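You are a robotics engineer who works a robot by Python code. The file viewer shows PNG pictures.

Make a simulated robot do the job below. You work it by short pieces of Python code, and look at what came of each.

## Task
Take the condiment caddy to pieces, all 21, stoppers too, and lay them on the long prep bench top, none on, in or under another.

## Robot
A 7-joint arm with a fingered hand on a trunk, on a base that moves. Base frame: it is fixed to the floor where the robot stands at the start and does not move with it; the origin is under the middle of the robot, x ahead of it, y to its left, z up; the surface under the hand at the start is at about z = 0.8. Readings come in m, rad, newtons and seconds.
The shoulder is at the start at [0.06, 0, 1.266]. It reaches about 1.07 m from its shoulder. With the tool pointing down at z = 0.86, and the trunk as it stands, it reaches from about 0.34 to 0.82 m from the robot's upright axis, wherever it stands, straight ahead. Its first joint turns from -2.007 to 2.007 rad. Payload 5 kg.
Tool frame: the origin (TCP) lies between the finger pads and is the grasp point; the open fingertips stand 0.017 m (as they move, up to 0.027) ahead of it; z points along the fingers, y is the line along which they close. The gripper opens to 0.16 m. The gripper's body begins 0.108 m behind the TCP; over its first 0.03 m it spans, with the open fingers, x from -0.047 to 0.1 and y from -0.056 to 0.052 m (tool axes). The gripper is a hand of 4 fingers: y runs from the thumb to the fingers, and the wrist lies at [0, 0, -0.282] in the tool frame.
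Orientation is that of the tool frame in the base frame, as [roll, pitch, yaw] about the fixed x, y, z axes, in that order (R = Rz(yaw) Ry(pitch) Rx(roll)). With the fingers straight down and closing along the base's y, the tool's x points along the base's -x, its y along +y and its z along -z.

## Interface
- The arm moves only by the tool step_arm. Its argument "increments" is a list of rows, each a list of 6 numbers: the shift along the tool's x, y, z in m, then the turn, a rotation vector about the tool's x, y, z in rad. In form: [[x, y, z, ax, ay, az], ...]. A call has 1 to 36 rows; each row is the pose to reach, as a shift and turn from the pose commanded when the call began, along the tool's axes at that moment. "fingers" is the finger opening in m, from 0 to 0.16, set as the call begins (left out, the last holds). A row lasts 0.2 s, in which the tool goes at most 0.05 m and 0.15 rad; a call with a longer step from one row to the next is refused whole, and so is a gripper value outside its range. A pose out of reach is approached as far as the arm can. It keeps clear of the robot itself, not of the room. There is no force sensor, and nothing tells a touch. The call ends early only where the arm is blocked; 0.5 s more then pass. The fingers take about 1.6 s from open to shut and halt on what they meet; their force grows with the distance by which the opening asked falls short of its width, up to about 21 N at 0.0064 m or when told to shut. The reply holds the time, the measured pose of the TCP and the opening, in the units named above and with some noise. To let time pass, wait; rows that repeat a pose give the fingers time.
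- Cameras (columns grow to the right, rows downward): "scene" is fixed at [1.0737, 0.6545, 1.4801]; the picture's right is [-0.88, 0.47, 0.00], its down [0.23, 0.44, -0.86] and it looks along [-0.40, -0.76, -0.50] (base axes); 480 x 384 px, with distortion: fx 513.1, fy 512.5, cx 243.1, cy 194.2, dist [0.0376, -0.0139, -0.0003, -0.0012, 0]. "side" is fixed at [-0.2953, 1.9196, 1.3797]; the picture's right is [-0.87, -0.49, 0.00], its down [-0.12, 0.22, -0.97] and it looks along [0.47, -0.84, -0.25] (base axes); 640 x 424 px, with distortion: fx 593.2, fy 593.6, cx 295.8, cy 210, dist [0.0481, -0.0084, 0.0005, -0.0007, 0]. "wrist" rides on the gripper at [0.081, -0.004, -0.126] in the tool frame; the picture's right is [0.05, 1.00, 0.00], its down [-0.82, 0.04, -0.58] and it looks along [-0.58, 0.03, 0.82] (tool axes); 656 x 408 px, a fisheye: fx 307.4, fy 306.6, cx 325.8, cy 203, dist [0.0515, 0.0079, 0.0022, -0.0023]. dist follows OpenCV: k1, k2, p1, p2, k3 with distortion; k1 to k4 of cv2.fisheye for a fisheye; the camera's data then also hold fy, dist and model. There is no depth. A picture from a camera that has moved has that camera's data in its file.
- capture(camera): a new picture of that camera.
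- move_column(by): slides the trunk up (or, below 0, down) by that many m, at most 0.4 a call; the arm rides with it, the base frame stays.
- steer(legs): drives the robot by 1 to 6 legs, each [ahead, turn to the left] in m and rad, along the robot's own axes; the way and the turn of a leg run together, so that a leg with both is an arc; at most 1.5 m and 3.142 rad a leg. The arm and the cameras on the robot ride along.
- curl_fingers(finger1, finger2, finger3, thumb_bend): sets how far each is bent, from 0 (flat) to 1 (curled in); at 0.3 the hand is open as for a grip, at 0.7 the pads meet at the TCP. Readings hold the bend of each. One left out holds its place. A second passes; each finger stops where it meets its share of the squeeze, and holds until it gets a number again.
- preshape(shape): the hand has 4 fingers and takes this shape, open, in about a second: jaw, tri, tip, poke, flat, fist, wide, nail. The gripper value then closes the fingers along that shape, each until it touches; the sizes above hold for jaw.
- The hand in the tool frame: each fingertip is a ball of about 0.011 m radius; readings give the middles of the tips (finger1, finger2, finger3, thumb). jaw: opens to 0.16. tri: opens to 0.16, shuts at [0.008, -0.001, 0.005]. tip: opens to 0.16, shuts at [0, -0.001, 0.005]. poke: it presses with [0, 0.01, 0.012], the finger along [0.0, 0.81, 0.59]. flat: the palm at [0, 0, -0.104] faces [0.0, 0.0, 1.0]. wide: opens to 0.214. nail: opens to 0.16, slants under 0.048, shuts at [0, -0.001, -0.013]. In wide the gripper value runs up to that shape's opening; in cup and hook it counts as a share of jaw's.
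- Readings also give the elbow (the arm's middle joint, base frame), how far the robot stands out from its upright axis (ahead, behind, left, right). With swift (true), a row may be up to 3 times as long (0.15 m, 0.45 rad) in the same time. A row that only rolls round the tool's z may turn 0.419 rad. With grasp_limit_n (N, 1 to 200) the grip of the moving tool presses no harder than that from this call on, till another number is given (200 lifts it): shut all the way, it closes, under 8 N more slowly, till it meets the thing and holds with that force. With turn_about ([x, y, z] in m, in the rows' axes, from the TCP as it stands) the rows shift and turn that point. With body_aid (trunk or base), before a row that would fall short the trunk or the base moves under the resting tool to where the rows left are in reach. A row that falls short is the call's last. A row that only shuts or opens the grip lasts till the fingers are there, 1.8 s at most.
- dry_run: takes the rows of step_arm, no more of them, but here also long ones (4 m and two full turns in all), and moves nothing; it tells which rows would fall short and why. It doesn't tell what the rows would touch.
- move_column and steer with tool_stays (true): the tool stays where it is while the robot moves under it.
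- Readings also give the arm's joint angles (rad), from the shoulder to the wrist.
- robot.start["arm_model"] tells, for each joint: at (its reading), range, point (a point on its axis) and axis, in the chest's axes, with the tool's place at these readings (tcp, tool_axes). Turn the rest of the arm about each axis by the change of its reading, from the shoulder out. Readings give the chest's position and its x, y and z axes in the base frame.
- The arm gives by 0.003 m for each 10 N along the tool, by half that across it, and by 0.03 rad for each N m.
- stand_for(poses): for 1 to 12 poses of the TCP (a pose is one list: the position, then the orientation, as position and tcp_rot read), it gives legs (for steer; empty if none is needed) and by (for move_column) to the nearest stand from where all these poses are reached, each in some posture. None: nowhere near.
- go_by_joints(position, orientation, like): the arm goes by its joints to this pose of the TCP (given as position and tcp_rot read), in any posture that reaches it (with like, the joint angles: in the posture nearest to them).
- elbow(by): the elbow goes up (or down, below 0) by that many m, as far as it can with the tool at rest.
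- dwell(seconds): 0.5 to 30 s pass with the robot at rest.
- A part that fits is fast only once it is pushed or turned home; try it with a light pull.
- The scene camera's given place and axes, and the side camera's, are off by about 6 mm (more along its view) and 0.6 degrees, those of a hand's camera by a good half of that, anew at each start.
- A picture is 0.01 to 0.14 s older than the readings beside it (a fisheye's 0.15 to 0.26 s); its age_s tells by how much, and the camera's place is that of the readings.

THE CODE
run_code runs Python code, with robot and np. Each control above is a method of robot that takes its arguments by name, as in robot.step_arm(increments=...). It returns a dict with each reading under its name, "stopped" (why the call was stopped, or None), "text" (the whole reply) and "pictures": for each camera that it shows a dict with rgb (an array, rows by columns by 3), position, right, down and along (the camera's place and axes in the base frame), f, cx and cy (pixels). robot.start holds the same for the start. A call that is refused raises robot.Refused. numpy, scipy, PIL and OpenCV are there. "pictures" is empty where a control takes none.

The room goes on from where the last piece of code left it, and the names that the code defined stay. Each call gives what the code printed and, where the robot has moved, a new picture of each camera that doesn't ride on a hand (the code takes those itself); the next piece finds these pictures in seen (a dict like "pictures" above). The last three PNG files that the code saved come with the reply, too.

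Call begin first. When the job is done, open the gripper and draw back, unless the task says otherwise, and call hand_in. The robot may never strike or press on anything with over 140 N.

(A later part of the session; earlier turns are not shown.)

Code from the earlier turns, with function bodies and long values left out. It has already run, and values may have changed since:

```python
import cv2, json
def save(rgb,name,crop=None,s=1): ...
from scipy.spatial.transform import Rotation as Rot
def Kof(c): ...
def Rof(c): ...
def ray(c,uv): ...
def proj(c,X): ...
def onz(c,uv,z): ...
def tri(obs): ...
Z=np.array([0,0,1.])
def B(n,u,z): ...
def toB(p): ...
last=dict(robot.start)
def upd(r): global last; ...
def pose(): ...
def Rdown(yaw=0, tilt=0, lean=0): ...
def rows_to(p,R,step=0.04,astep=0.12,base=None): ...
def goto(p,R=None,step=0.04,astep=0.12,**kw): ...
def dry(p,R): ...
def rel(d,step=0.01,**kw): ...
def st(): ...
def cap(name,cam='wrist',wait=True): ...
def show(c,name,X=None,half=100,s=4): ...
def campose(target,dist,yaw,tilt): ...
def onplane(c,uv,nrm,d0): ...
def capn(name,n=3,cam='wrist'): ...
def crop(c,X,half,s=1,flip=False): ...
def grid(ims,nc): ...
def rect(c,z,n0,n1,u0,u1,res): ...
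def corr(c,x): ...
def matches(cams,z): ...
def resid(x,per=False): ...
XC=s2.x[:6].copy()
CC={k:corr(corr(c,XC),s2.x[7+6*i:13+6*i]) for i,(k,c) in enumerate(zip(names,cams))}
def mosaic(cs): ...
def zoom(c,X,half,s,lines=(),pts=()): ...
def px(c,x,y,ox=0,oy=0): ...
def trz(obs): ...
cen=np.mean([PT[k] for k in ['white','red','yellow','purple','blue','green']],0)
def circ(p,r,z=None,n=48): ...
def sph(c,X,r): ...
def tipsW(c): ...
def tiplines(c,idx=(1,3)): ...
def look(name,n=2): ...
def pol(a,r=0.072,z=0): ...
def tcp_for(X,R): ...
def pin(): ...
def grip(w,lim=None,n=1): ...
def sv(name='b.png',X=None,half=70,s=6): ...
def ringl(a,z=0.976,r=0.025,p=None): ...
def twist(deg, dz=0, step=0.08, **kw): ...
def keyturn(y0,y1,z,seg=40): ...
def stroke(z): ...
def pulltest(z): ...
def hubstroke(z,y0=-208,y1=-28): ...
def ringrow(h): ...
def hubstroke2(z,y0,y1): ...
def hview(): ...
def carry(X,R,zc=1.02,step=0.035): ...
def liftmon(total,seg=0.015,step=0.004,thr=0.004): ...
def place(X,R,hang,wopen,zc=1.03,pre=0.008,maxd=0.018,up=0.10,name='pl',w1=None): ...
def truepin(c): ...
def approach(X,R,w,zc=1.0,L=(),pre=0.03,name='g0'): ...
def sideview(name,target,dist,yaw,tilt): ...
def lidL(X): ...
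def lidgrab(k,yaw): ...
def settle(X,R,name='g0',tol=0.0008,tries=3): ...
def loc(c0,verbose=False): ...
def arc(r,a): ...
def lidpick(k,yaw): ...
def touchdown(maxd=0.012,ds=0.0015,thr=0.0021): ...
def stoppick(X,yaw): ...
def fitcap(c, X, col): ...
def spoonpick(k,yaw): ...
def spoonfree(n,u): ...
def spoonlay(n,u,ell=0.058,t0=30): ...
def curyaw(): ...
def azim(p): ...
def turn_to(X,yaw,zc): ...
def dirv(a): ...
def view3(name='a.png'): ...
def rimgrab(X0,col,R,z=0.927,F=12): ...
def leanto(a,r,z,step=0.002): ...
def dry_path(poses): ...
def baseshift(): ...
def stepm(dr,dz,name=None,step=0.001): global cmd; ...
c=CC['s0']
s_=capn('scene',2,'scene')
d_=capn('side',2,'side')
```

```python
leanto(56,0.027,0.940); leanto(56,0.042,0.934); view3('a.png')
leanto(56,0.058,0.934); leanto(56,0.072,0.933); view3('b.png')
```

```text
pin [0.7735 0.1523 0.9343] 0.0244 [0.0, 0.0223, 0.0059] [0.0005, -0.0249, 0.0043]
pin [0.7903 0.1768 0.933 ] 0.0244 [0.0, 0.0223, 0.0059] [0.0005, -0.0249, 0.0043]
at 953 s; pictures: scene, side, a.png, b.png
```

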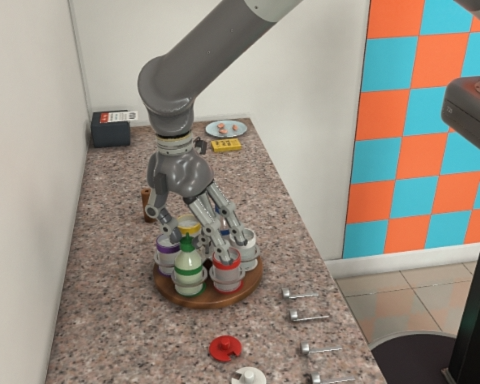

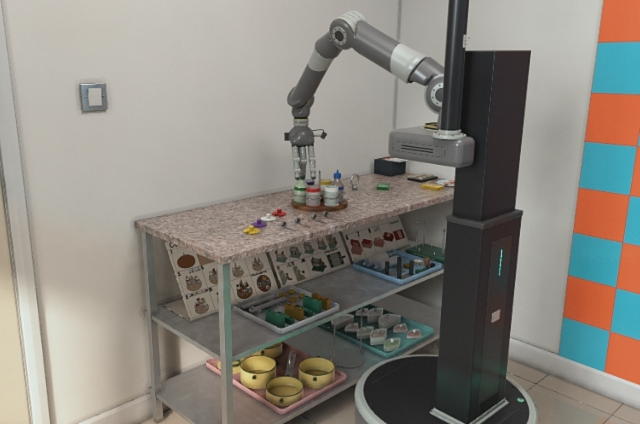

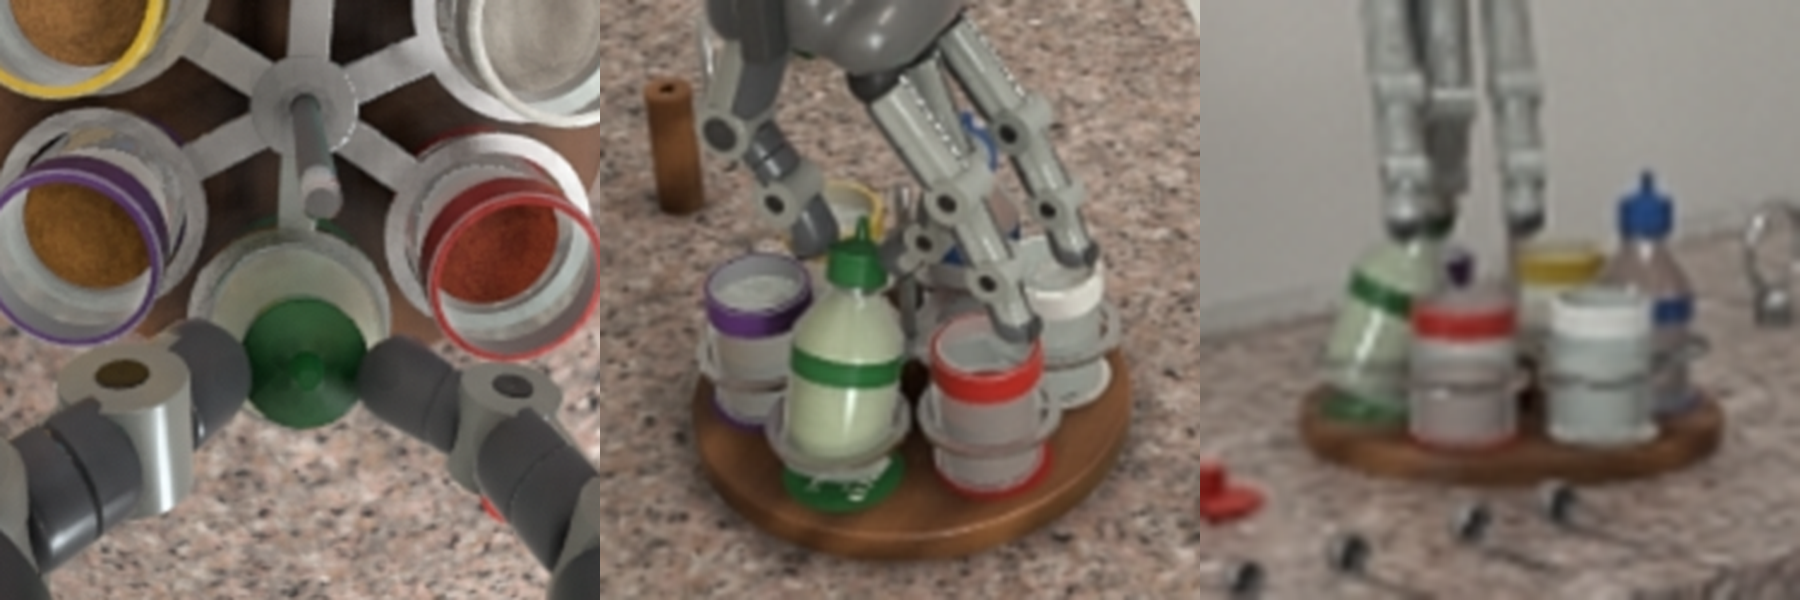

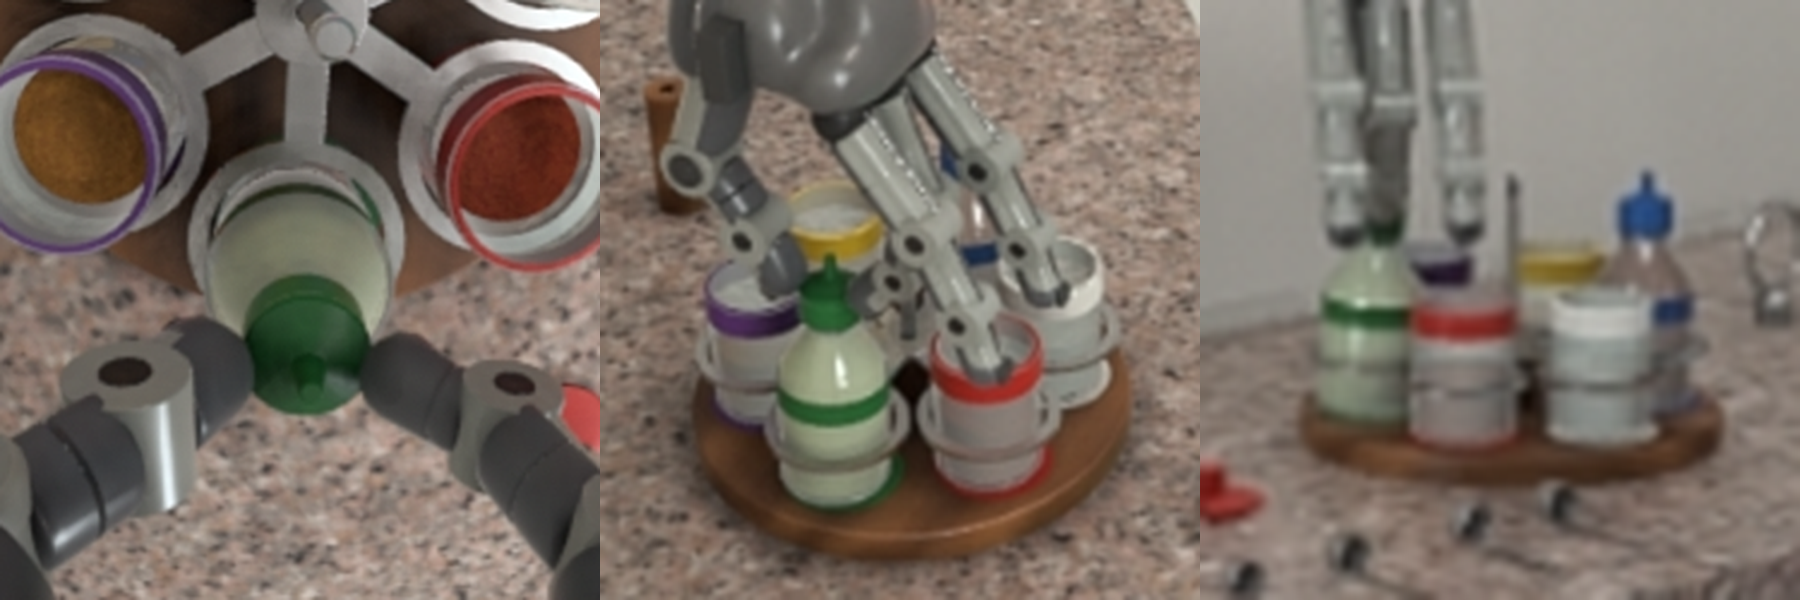

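```python
leanto(56,0.072,0.929); grip(0.042,200,2); rel(Z*0.03,step=0.01); rel(Z*0.10,step=0.03)
view3('a.png'); st()
np.set_printoptions(precision=4,suppress=True,linewidth=160)
FP={}
def fdump(tag):
    T=np.array(last['fingertips']); print(tag,last['bend'],last['gripper_width'],(T*1000).round(1).tolist()); return T
for b in [0.0,0.15,0.3,0.4,0.5,0.55,0.6,0.65,0.7,0.75,0.8,0.85,0.9,1.0]:
    upd(robot.curl_fingers(finger1=b,finger2=b,finger3=b,thumb_bend=0.3)); upd(robot.dwell(seconds=0.6)); FP[('f',b)]=fdump(b)
upd(robot.curl_fingers(finger1=0.3,finger2=0.3,finger3=0.3,thumb_bend=0.3)); upd(robot.dwell(seconds=1.5))
for b in [0.0,0.15,0.3,0.4,0.5,0.55,0.6,0.65,0.7,0.75,0.8,0.85,0.9,1.0]:
    upd(robot.curl_fingers(thumb_bend=b)); upd(robot.dwell(seconds=0.6)); FP[('t',b)]=fdump(b)
upd(robot.curl_fingers(thumb_bend=0.3)); upd(robot.dwell(seconds=1.5)); print(last['text'])
```

```text
pin [0.7883 0.1795 1.0553] 0.0435 [0.0, 0.0319, 0.0066] [-0.0002, -0.0344, 0.0041]
t 958.2 B [0.7908 0.1813 1.0588] w 0.0435 bend [0.02, 0.6, 0.01, 0.59] q [-0.38, 0.78, -0.508, 1.454, -2.374, -1.241, 0.696]
0.0 [0.0, 0.29, 0.0, 0.37] 0.1831 [[30.6, 125.0, -14.7], [0.5, 92.9, 0.1], [-30.0, 125.9, -16.2], [0.7, -69.0, 9.5]]
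0.15 [0.14, 0.17, 0.15, 0.23] 0.1906 [[30.8, 109.7, -4.4], [-0.3, 106.8, -2.1], [-30.2, 109.2, -3.2], [-0.5, -92.6, 3.4]]
0.3 [0.3, 0.3, 0.3, 0.27] 0.1704 [[29.7, 90.8, 7.2], [0.3, 90.7, 6.7], [-29.9, 91.4, 5.7], [0.0, -92.6, 3.8]]
0.4 [0.36, 0.38, 0.38, 0.31] 0.1588 [[30.2, 77.8, 7.6], [-0.3, 75.3, 5.4], [-29.6, 75.3, 6.2], [0.0, -92.6, 3.8]]
0.5 [0.5, 0.5, 0.5, 0.3] 0.133 [[30.9, 50.0, 5.5], [-0.7, 51.4, 5.5], [-30.2, 50.7, 6.0], [0.4, -94.3, 4.3]]
0.55 [0.55, 0.55, 0.55, 0.26] 0.1248 [[29.7, 41.5, 6.4], [0.1, 41.5, 7.3], [-30.0, 41.8, 6.0], [0.0, -95.4, 2.4]]
0.6 [0.6, 0.6, 0.6, 0.27] 0.1145 [[29.4, 31.1, 6.4], [-0.3, 31.3, 6.9], [-30.3, 30.3, 5.2], [0.4, -95.3, 3.9]]
0.65 [0.65, 0.65, 0.65, 0.27] 0.1046 [[30.3, 20.9, 6.3], [0.0, 21.1, 6.3], [-30.1, 20.8, 5.9], [0.4, -95.3, 3.9]]
0.7 [0.7, 0.7, 0.7, 0.27] 0.0951 [[29.4, 11.0, 5.9], [0.1, 10.4, 6.6], [-30.2, 11.1, 6.3], [0.4, -95.3, 3.9]]
0.75 [0.75, 0.75, 0.75, 0.27] 0.0849 [[30.0, -0.4, -0.8], [0.4, -0.3, -0.6], [-30.8, 0.3, -1.0], [0.4, -95.3, 3.9]]
0.8 [0.8, 0.8, 0.8, 0.25] 0.0786 [[30.1, -9.3, -10.0], [0.2, -8.8, -10.2], [-29.8, -8.4, -9.5], [0.1, -97.0, 3.0]]
0.85 [0.85, 0.85, 0.85, 0.29] 0.0744 [[29.4, -16.0, -20.2], [-0.4, -15.9, -20.3], [-30.3, -16.0, -19.4], [0.0, -96.9, 2.9]]
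0.9 [0.9, 0.9, 0.9, 0.23] 0.0704 [[29.5, -22.1, -29.3], [-0.5, -20.9, -31.6], [-29.8, -21.1, -30.9], [-0.4, -93.4, 3.9]]
1.0 [1.0, 1.0, 1.0, 0.22] 0.0784 [[29.8, -24.9, -51.8], [0.4, -24.9, -53.4], [-29.6, -24.5, -52.2], [-0.4, -93.4, 3.9]]
0.0 [0.46, 0.45, 0.45, 0.29] 0.1645 [[29.4, 58.7, 6.9], [-0.3, 60.7, 6.4], [-29.7, 60.3, 7.7], [-0.9, -116.5, -10.3]]
0.15 [0.33, 0.33, 0.32, 0.3] 0.177 [[29.9, 84.6, 8.2], [0.5, 83.8, 8.0], [-30.1, 85.7, 6.9], [0.0, -105.1, -2.8]]
0.3 [0.3, 0.3, 0.3, 0.3] 0.1701 [[30.2, 89.9, 6.6], [0.2, 90.7, 6.7], [-29.9, 90.0, 6.3], [0.2, -93.6, 4.0]]
0.4 [0.3, 0.3, 0.3, 0.32] 0.1725 [[30.2, 89.9, 6.6], [0.2, 90.7, 6.7], [-29.9, 90.0, 6.3], [-0.5, -95.6, 1.1]]
0.5 [0.3, 0.3, 0.3, 0.35] 0.1481 [[30.2, 89.9, 6.6], [0.2, 90.7, 6.7], [-29.9, 90.0, 6.3], [-0.4, -70.5, 7.5]]
0.55 [0.3, 0.3, 0.3, 0.45] 0.1195 [[30.2, 89.9, 6.6], [0.2, 90.7, 6.7], [-29.9, 90.0, 6.3], [0.2, -41.4, 2.7]]
0.6 [0.3, 0.3, 0.3, 0.61] 0.1071 [[30.2, 89.9, 6.6], [0.2, 90.7, 6.7], [-29.9, 90.0, 6.3], [-0.6, -27.9, 2.3]]
0.65 [0.3, 0.3, 0.3, 0.65] 0.0988 [[30.2, 89.9, 6.6], [0.2, 90.7, 6.7], [-29.9, 90.0, 6.3], [0.0, -20.1, 2.1]]
0.7 [0.3, 0.3, 0.3, 0.7] 0.0897 [[30.2, 89.9, 6.6], [0.2, 90.7, 6.7], [-29.9, 90.0, 6.3], [-0.2, -10.2, 1.9]]
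0.75 [0.3, 0.3, 0.3, 0.75] 0.0818 [[30.2, 89.9, 6.6], [0.2, 90.7, 6.7], [-29.9, 90.0, 6.3], [0.1, -2.0, -2.2]]
0.8 [0.3, 0.3, 0.3, 0.8] 0.0748 [[30.2, 89.9, 6.6], [0.2, 90.7, 6.7], [-29.9, 90.0, 6.3], [0.1, 6.9, -8.5]]
0.85 [0.3, 0.3, 0.3, 0.84] 0.0691 [[30.2, 89.9, 6.6], [0.2, 90.7, 6.7], [-29.9, 90.0, 6.3], [0.3, 14.3, -15.7]]
0.9 [0.3, 0.3, 0.3, 0.93] 0.0692 [[30.2, 89.9, 6.6], [0.2, 90.7, 6.7], [-29.9, 90.0, 6.3], [-0.1, 21.0, -31.7]]
1.0 [0.3, 0.3, 0.3, 1.0] 0.0757 [[30.2, 89.9, 6.6], [0.2, 90.7, 6.7], [-29.9, 90.0, 6.3], [0.1, 27.5, -51.7]]
time: 1011.2
position: [0.8079, -0.0734, 1.0588]
tcp_rot: [3.103, -0.006, -2.476]
gripper_width: 0.1536
shape: fingers
bend: [0.3, 0.3, 0.3, 0.34]
fingertips: [[0.0302, 0.0899, 0.0066], [0.0002, 0.0907, 0.0067], [-0.0299, 0.09, 0.0063], [0.0, -0.0751, 0.0084]]
joint angles: [-0.38, 0.78, -0.508, 1.456, -2.374, -1.241, 0.696]
elbow: [0.5058, 0.0884, 1.5184]
trunk travel left (down, up): [-0.875, 0.115]
robot x, y, heading: [0.1527, 0.108, -0.315]
stands out: [0.766, 0.302, 0.345, 0.345]
chest position: [0.151, 0.1083, 1.2648]
chest axes: [[0.9491, -0.315, -0.0001], [0.315, 0.9491, -0.0001], [0.0001, 0.0001, 1.0]]
at 1011 s; pictures: scene, side, a.png
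```

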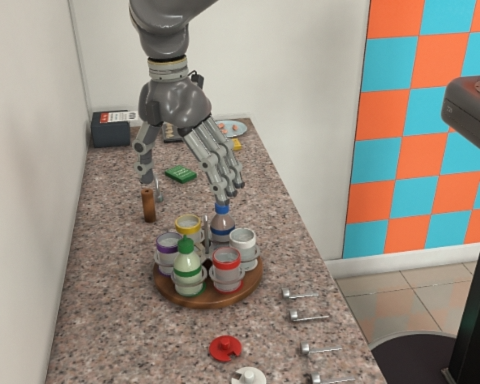

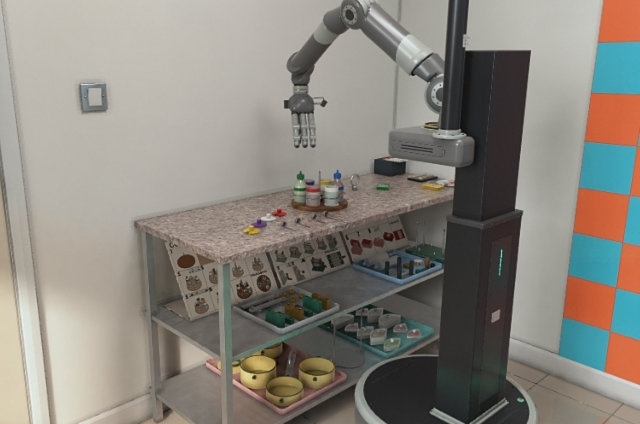

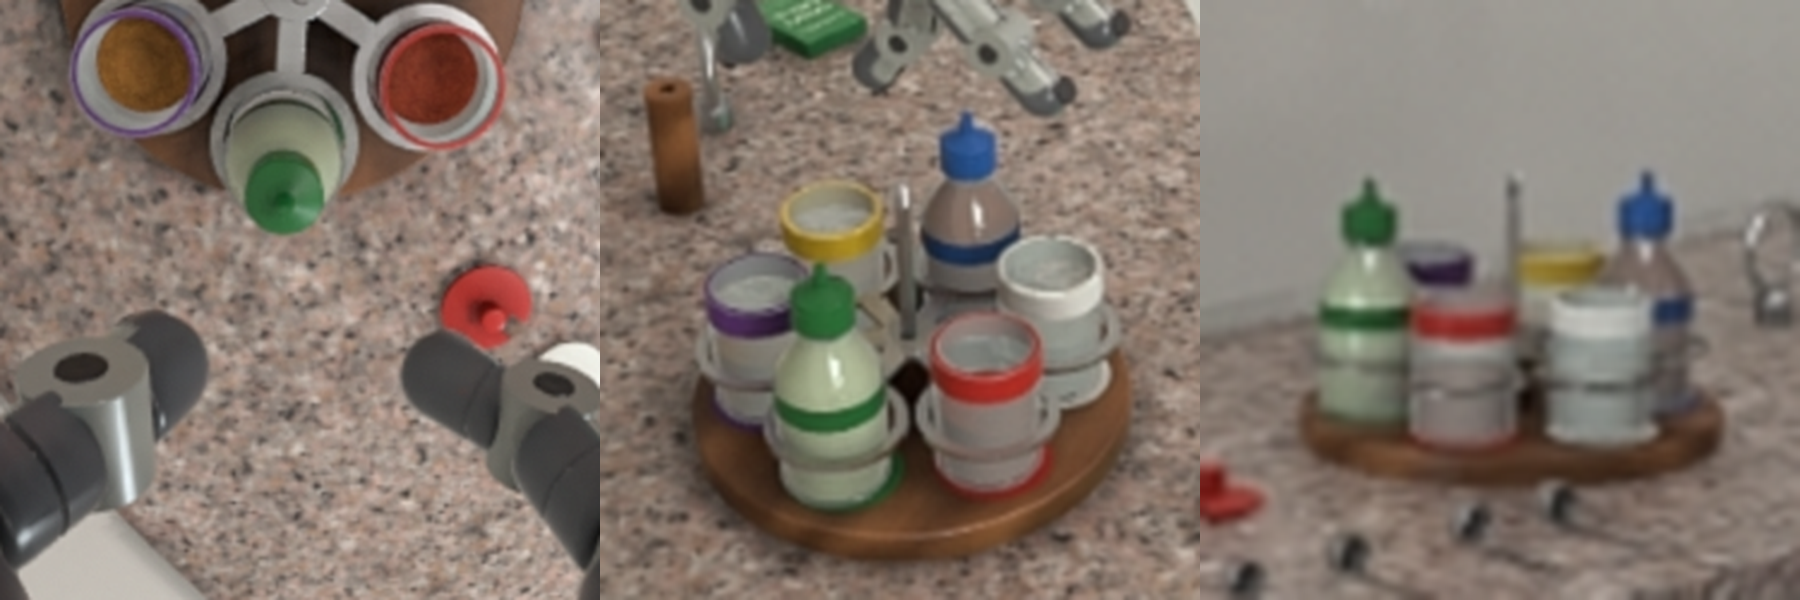

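```python
upd(robot.preshape(shape='tip')); grip(0.042,200,3)
Xb=pol(-124,0.072,0.0); R0=Rdown(56,0,-2.3)
goto(tcp_for(Xb+Z*1.05,R0),R0); goto(tcp_for(Xb+Z*0.975,R0),R0,step=0.02)
c=look('s1'); Xb=fitcap(c,Xb,'blue'); print(toB(Xb)); save(zoom(c,pin()-Z*0.03,110,3,[circ(Xb,0.0027,0.9415),circ(Xb,0.0145,0.9255)]),'a.png'); st()
fwd=dirv(56); lat=dirv(146)
def Rroll(phi): return Rot.from_rotvec(-lat*np.deg2rad(phi)).as_matrix()@R0
R=Rroll(55); print('z',R[:,2]@fwd,R[2,2],'x',R[:,0]@fwd,R[2,0])
for phi in (45,55,70): print(phi,dry(tcp_for(Xb*[1,1,0]+Z*0.929,Rroll(phi)),Rroll(phi)))
```

```text
[0.7108 0.0605 0.    ]
t 1018.4 B [0.7123 0.0593 0.9788] w 0.0418 bend [0.01, 0.6, 0.01, 0.59] q [-0.211, 0.759, -0.504, 1.758, -2.379, -0.932, 0.278]
z 0.8184921314001009 -0.573114360371683 x -0.5735764363510462 -0.8191520442889918
45 every row is in reach
fingertips at the last pose, as now bent (base frame): [[0.585, -0.091, 0.926], [0.673, -0.14, 0.929], [0.619, -0.064, 0.968], [0.714, -0.191, 0.929]]
55 every row is in reach
fingertips at the last pose, as now bent (base frame): [[0.586, -0.09, 0.92], [0.673, -0.14, 0.929], [0.614, -0.069, 0.969], [0.714, -0.191, 0.929]]
70 every row is in reach
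fingertips at the last pose, as now bent (base frame): [[0.589, -0.087, 0.91], [0.673, -0.14, 0.929], [0.606, -0.075, 0.966], [0.714, -0.191, 0.929]]
at 1018 s; pictures: scene, side, a.png
```

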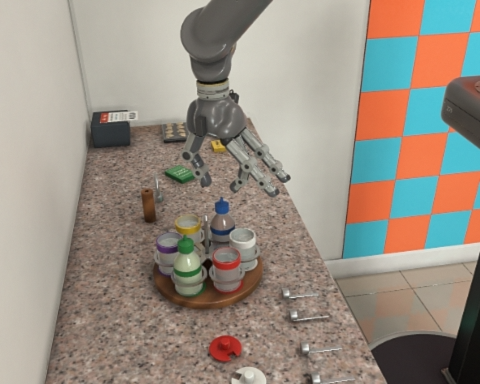

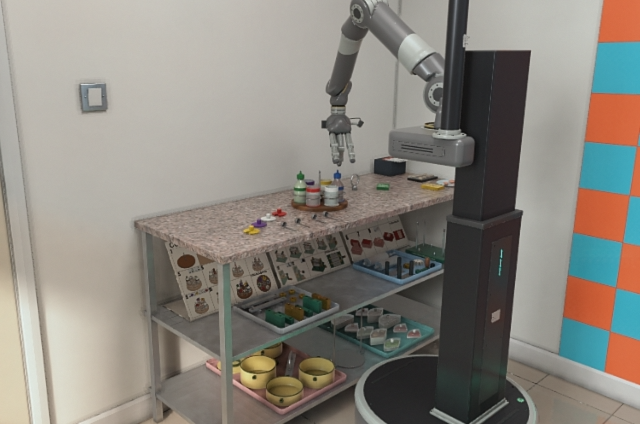

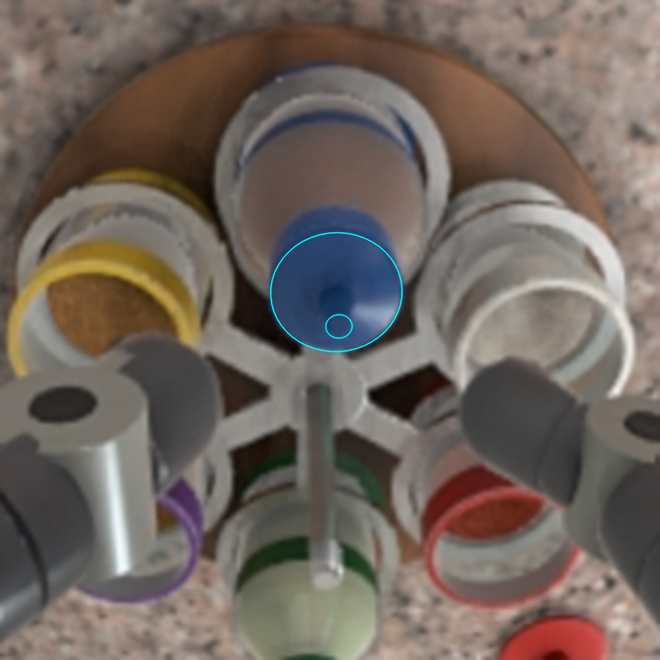

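```python
R=Rroll(52); Xh=Xb*[1,1,0]+Z*0.975
for phi in (17,35,52):
    goto(tcp_for(Xh,Rroll(phi)),Rroll(phi),astep=0.1)
st()
upd(robot.dwell(seconds=0.5)); c0=capn('r0',3); cn=corr(c0,XC)
try:
    c=look('s1'); print('located',toB(truepin(c)),'read',toB(pin()))
except Exception as e: print('loc fail',e); c=cn
def botl(X): return [circ(X,0.0027,0.9415),circ(X,0.0145,0.9255),circ(X,0.0145,0.910),circ(X,0.0245,0.880)]
save(c0['rgb'],'b.png')
save(np.hstack([zoom(cn,Xb+Z*0.915,90,4.4,botl(Xb)),zoom(c,Xb+Z*0.915,90,4.4,botl(Xb))]),'a.png'); print(toB(cn['position']))
```

```text
t 1021.7 B [0.7075 0.0559 0.9785] w 0.0418 bend [0.01, 0.6, 0.01, 0.59] q [0.597, 0.84, 0.01, 1.881, -1.614, -1.162, -0.709]
located [0.7102 0.0576 0.9743] read [0.7094 0.059  0.9751]
[ 0.6276 -0.0781  0.9939]
at 1023 s; pictures: scene, side, b.png, a.png
```

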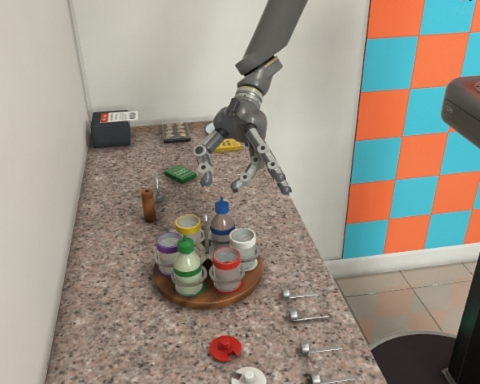

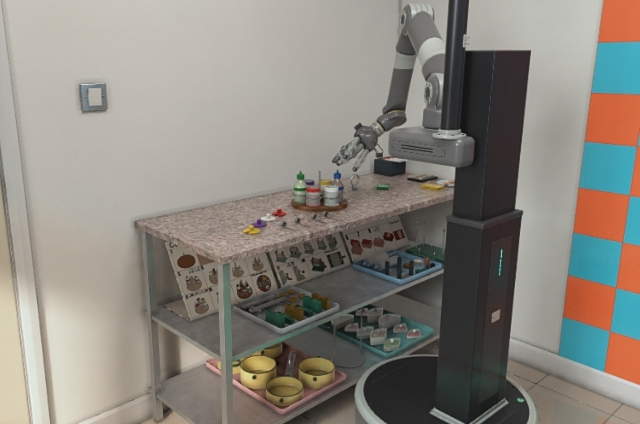

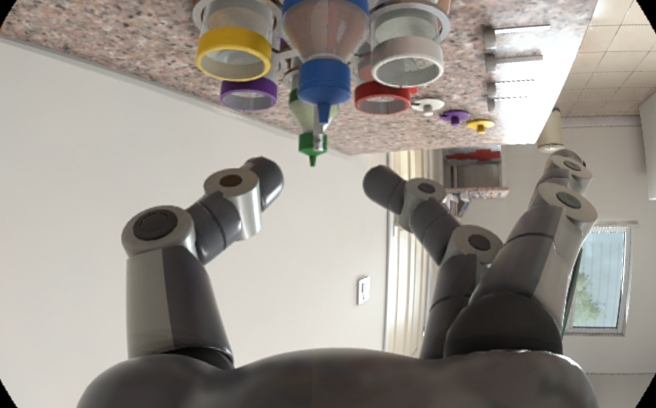

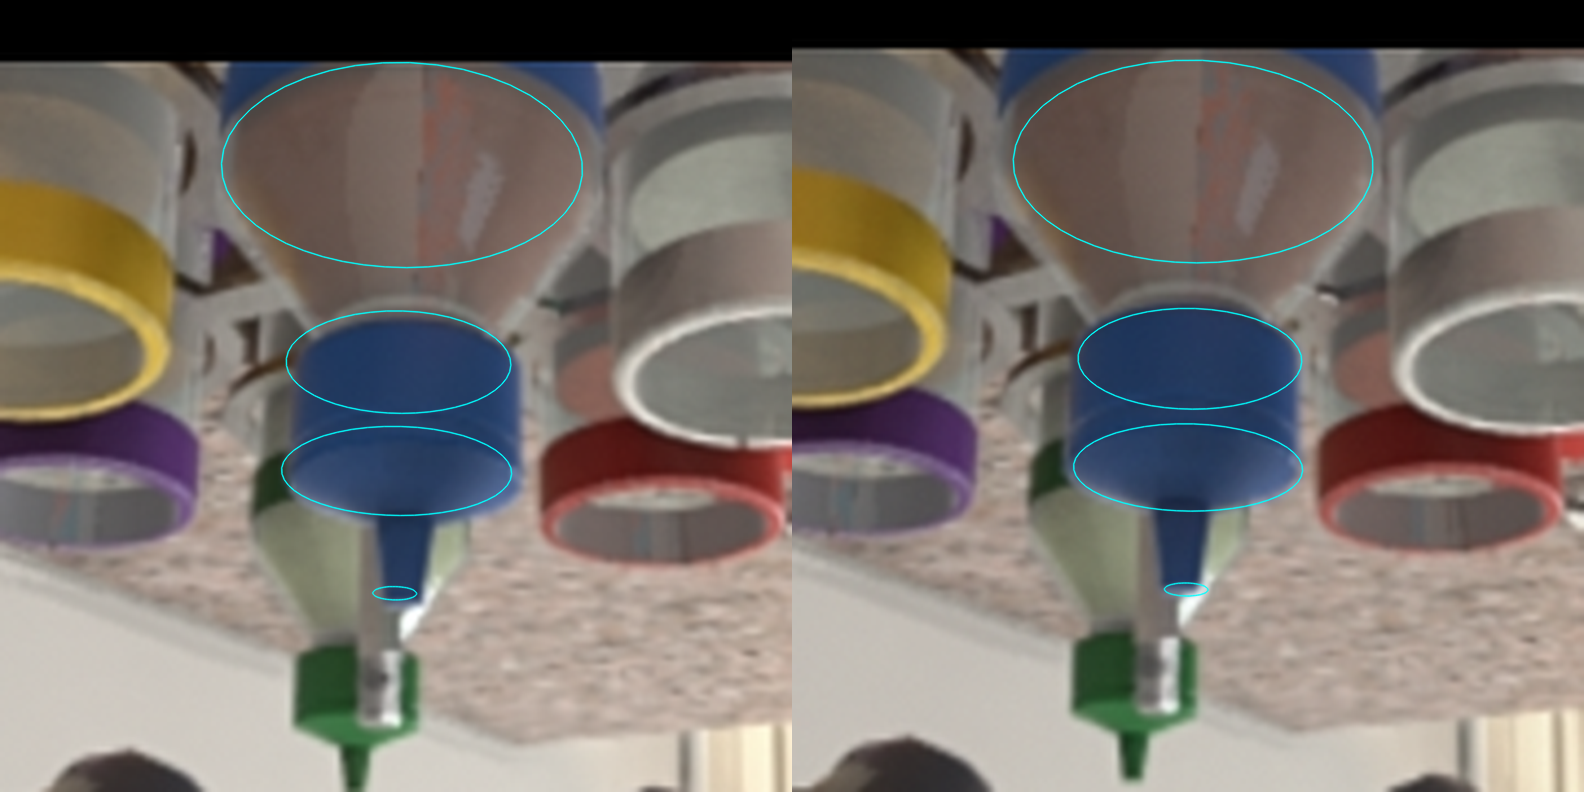

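```python
def tipsW(c=None):
    p,Rr=(c['pose'] if c else pose()); return p+np.array(last['fingertips'])@Rr.T
def sph(c,X,r=0.011):
    d=X-c['position']; d/=np.linalg.norm(d); a=np.cross(d,Z); a/=np.linalg.norm(a); b=np.cross(d,a)
    t=np.linspace(0,2*np.pi,40); return X+r*(np.outer(np.cos(t),a)+np.outer(np.sin(t),b))
def side(name='a.png',X=None,lines=False,half=85,s=5,ret=False):
    X=Xb if X is None else X
    c=look('s0'); T=tipsW(c)
    L=(botl(X)+[sph(c,t) for t in T]) if lines else []
    a=np.ascontiguousarray(zoom(c,X*[1,1,0]+Z*0.908,half,s,L)[::-1,::-1])
    f=lambda t:np.array([(t-X)@fwd,(t-X)@lat,t[2]])*1000
    print('pin',f(truepin(c)).round(1),'f1',f(T[0]).round(1),'f2',f(T[1]).round(1),'th',f(T[3]).round(1),'w',last['gripper_width'])
    if ret: return a
    save(a,name); return c
goto(tcp_for(Xb*[1,1,0]+Z*0.945,R),R,step=0.012)
c=settle(Xb*[1,1,0]+Z*0.945,R,tries=1); rel(Xb*[1,1,0]+Z*0.929-truepin(c),step=0.004)
c=settle(Xb*[1,1,0]+Z*0.929,R,tries=4,tol=0.001)
save(np.hstack([side(ret=True,lines=True),side(ret=True)]),'a.png'); save(CC['s0']['rgb'][::-1,::-1].copy(),'b.png')
```

```text
settled err mm [-1.0217  0.1444 -0.7403]
settled err mm [-0.6292 -0.914  -0.2035]
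pin [ -1.   -0.1 928.9] f1 [-38.7 124.2 921.3] f2 [ -0.2  31.4 929.4] th [ -1.2 -34.2 928.3] w 0.0418
pin [ -1.1  -0.1 928.8] f1 [-38.8 124.2 921.3] f2 [ -0.3  31.4 929.4] th [ -1.3 -34.1 928.3] w 0.0418
at 1030 s; pictures: scene, side, a.png, b.png
```

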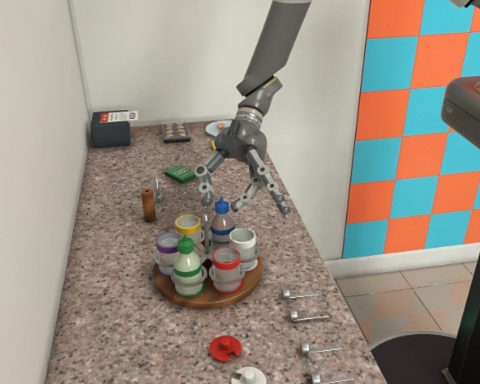

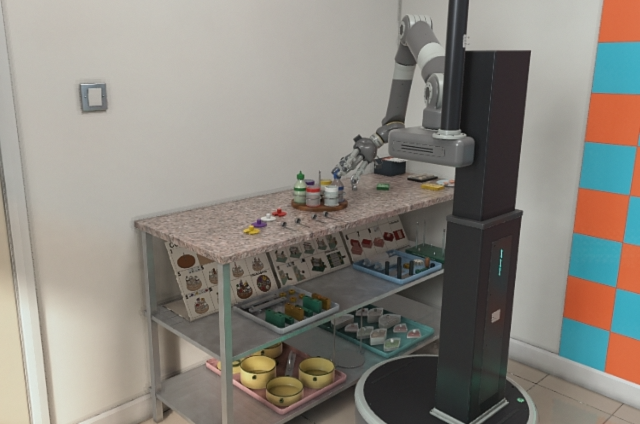

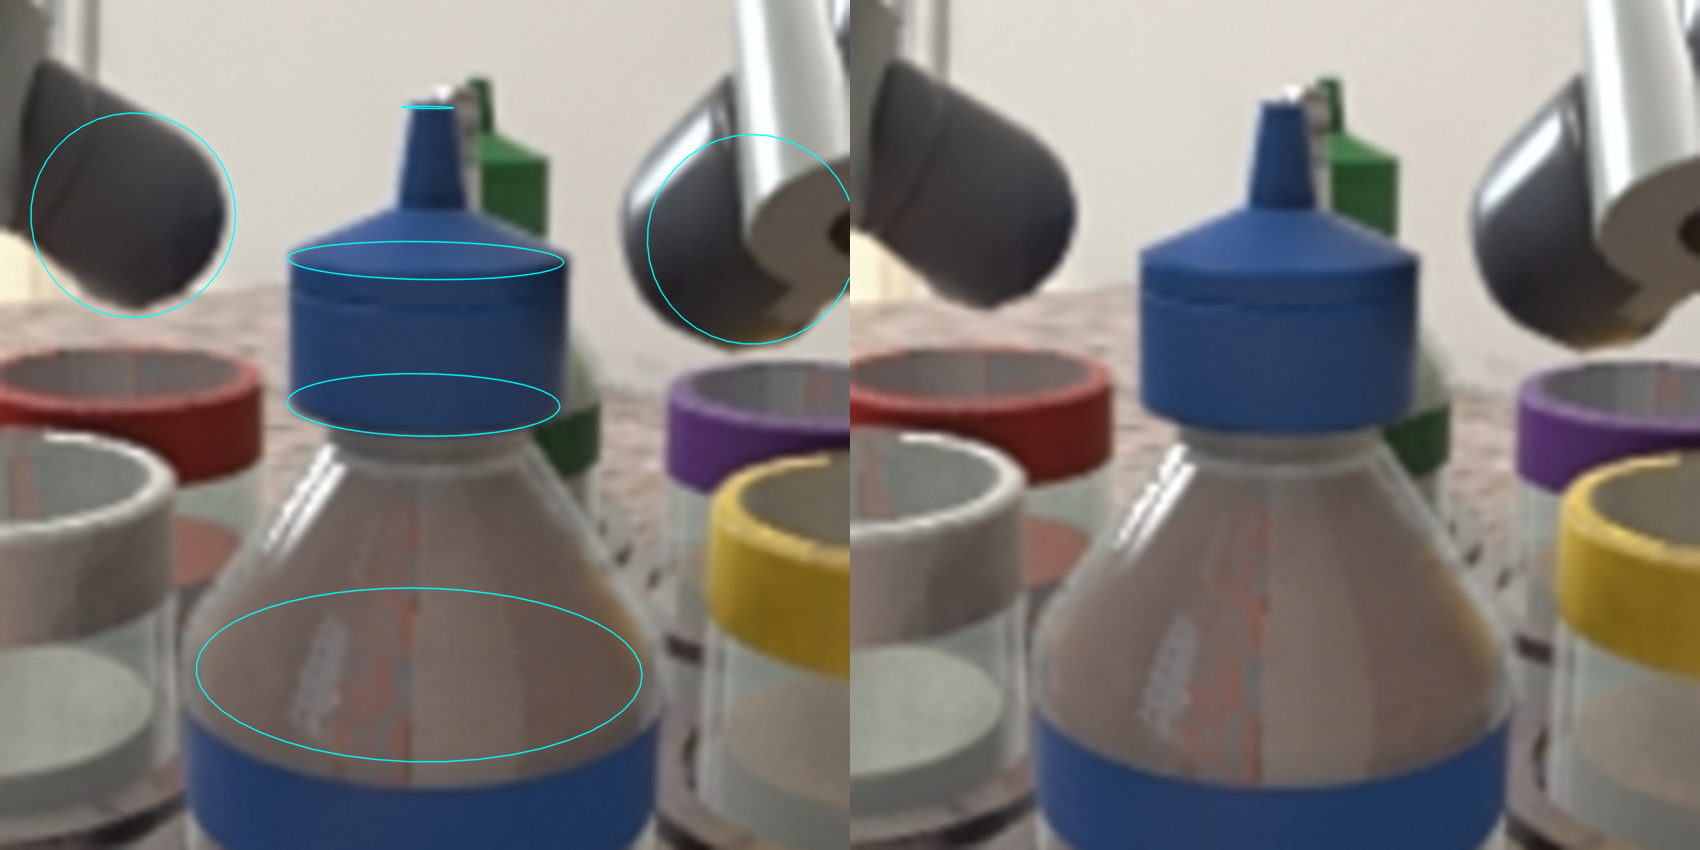

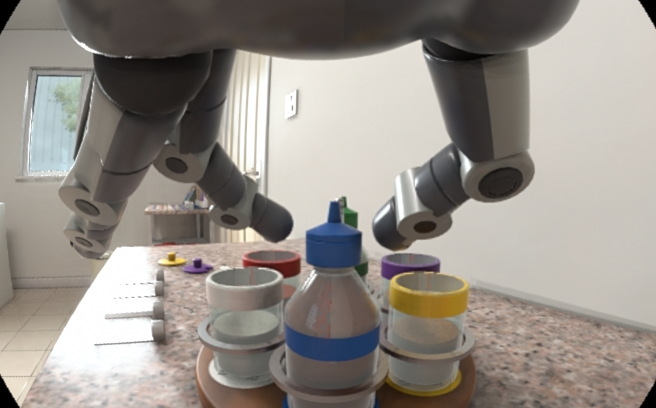

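```python
rel(Z*0.0008+fwd*0.0005)
grip(0.0,14,5); a=side(ret=True); print(last['bend'])
upd(robot.curl_fingers(finger1=0.45)); upd(robot.dwell(seconds=0.5)); print(last['bend'],last['fingertips'])
upd(robot.curl_fingers(finger1=0.6)); b=side(ret=True); print(last['bend'],last['fingertips'])
save(np.hstack([a,b]),'a.png')
```

```text
pin [ -2.2  -0.2 930.1] f1 [-23.4  94.7 909.7] f2 [ -2.5  21.  929.8] th [ -2.8 -24.9 930. ] w 0.0238
[0.27, 0.65, 0.23, 0.64]
[0.31, 0.65, 0.24, 0.64] [[0.0295, 0.0886, 0.0072], [0.0005, 0.0212, 0.0057], [-0.0299, 0.0984, 0.003], [0.0004, -0.0247, 0.0038]]
pin [ -2.2  -0.1 930.1] f1 [-16.2  66.6 902.9] f2 [ -2.5  21.1 929.8] th [ -2.8 -24.8 930. ] w 0.0815
[0.41, 0.65, 0.24, 0.64] [[0.0303, 0.0664, 0.0129], [0.0005, 0.0212, 0.0057], [-0.0299, 0.0984, 0.003], [0.0004, -0.0247, 0.0038]]
at 1036 s; pictures: scene, side, a.png
```

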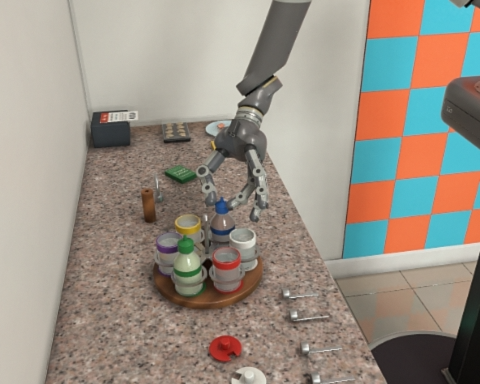

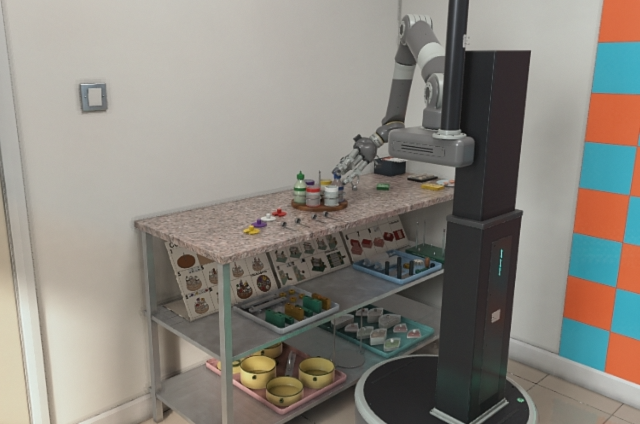

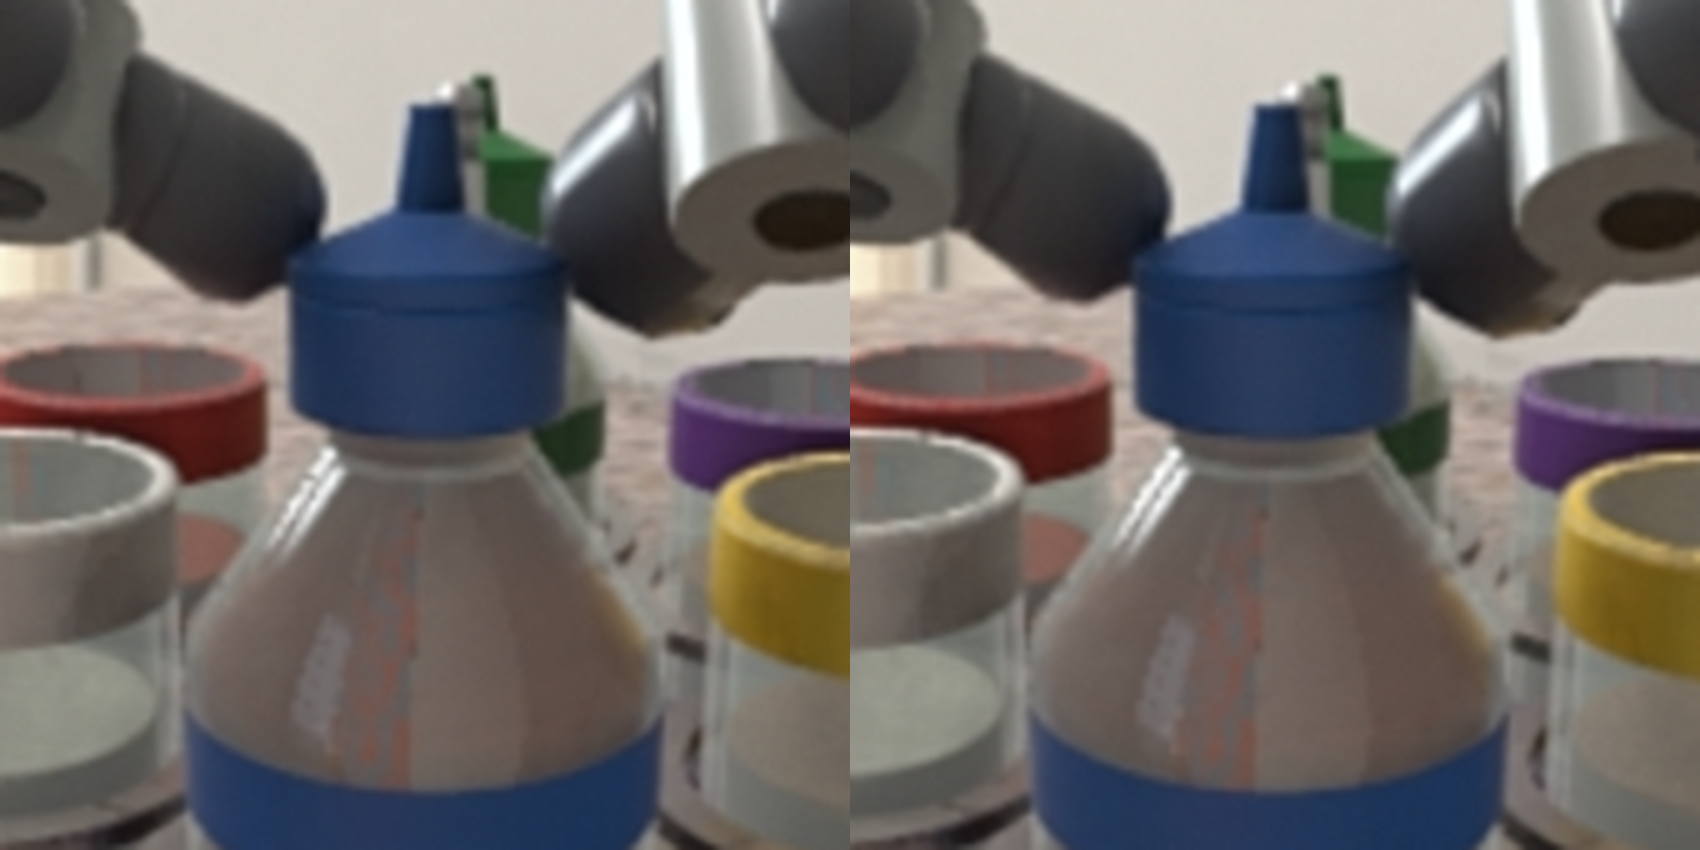

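```python
for i in range(2):
    upd(robot.dwell(seconds=1)); print(last['bend'],last['fingertips'])
upd(robot.curl_fingers(finger1=0.6)); upd(robot.dwell(seconds=0.5)); print(last['bend'],last['fingertips'])
c=look('s0'); save(cv2.resize(c['rgb'][::-1,::-1].copy(),None,fx=2,fy=2),'b.png')
```

```text
[0.41, 0.65, 0.24, 0.64] [[0.0303, 0.0664, 0.0129], [0.0005, 0.0212, 0.0057], [-0.0299, 0.0984, 0.003], [0.0004, -0.0247, 0.0038]]
[0.41, 0.65, 0.24, 0.64] [[0.0303, 0.0664, 0.0129], [0.0005, 0.0212, 0.0057], [-0.0299, 0.0984, 0.003], [0.0004, -0.0247, 0.0038]]
[0.49, 0.65, 0.24, 0.64] [[0.0297, 0.0504, 0.0146], [0.0005, 0.0212, 0.0057], [-0.0299, 0.0984, 0.003], [0.0004, -0.0247, 0.0038]]
at 1040 s; pictures: scene, side, b.png
```

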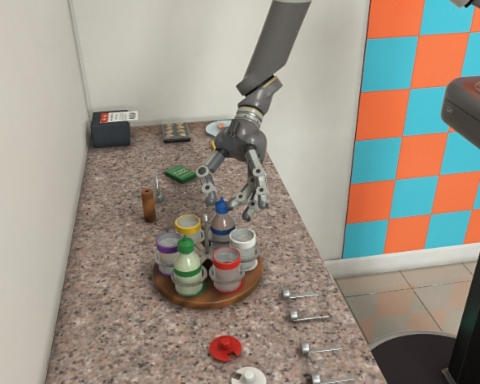

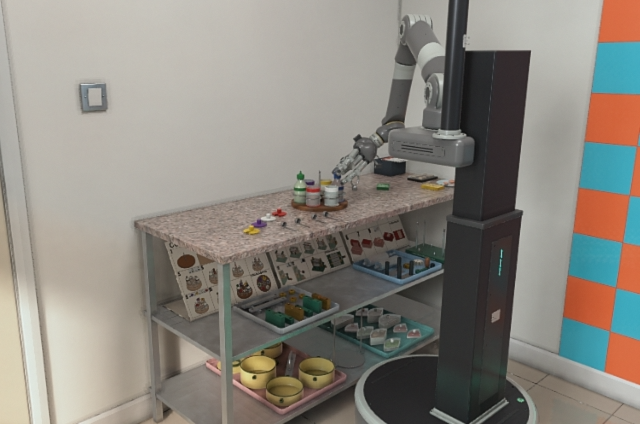

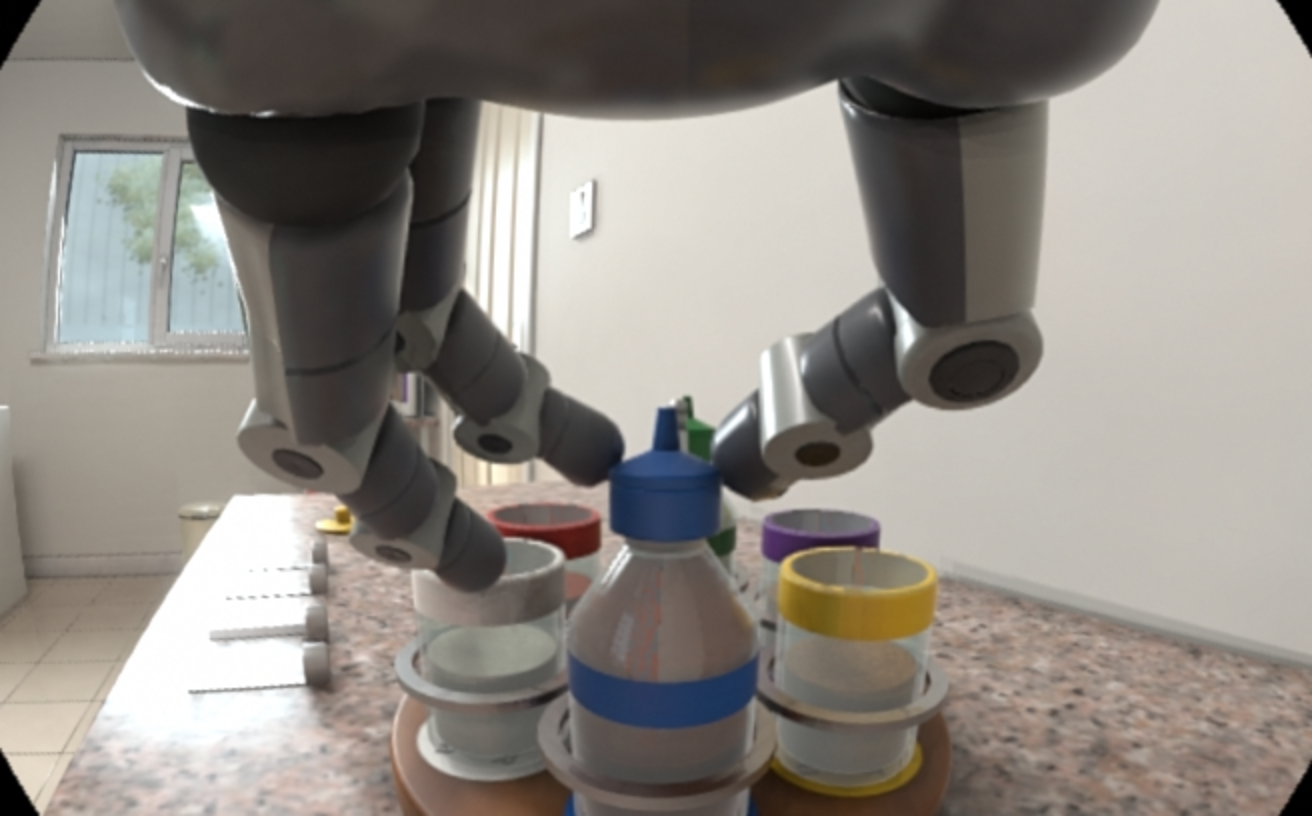

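```python
ims=[]
for b in (0.6,0.63,0.66):
    upd(robot.curl_fingers(finger1=b)); ims.append(side(ret=True,s=3.6)); print(last['bend'],last['fingertips'])
save(np.hstack(ims),'a.png')
```

```text
pin [ -2.2  -0.  930.1] f1 [-16.4  41.  903.6] f2 [ -2.4  21.2 929.8] th [ -2.7 -24.7 930. ] w 0.058
[0.54, 0.65, 0.24, 0.64] [[0.0298, 0.0407, 0.0114], [0.0005, 0.0212, 0.0057], [-0.0299, 0.0984, 0.003], [0.0004, -0.0247, 0.0038]]
pin [ -2.2  -0.  930.1] f1 [-18.   28.  904.8] f2 [ -2.4  21.2 929.8] th [ -2.7 -24.7 930. ] w 0.0463
[0.6, 0.65, 0.24, 0.64] [[0.0298, 0.0278, 0.009], [0.0005, 0.0212, 0.0057], [-0.0299, 0.0984, 0.003], [0.0004, -0.0247, 0.0038]]
pin [ -2.2  -0.  930.1] f1 [-19.9  18.6 905.6] f2 [ -2.4  21.2 929.8] th [ -2.7 -24.7 930. ] w 0.0387
[0.65, 0.65, 0.24, 0.64] [[0.0303, 0.0185, 0.0067], [0.0005, 0.0212, 0.0057], [-0.0299, 0.0984, 0.003], [0.0004, -0.0247, 0.0038]]
at 1044 s; pictures: scene, side, a.png
```

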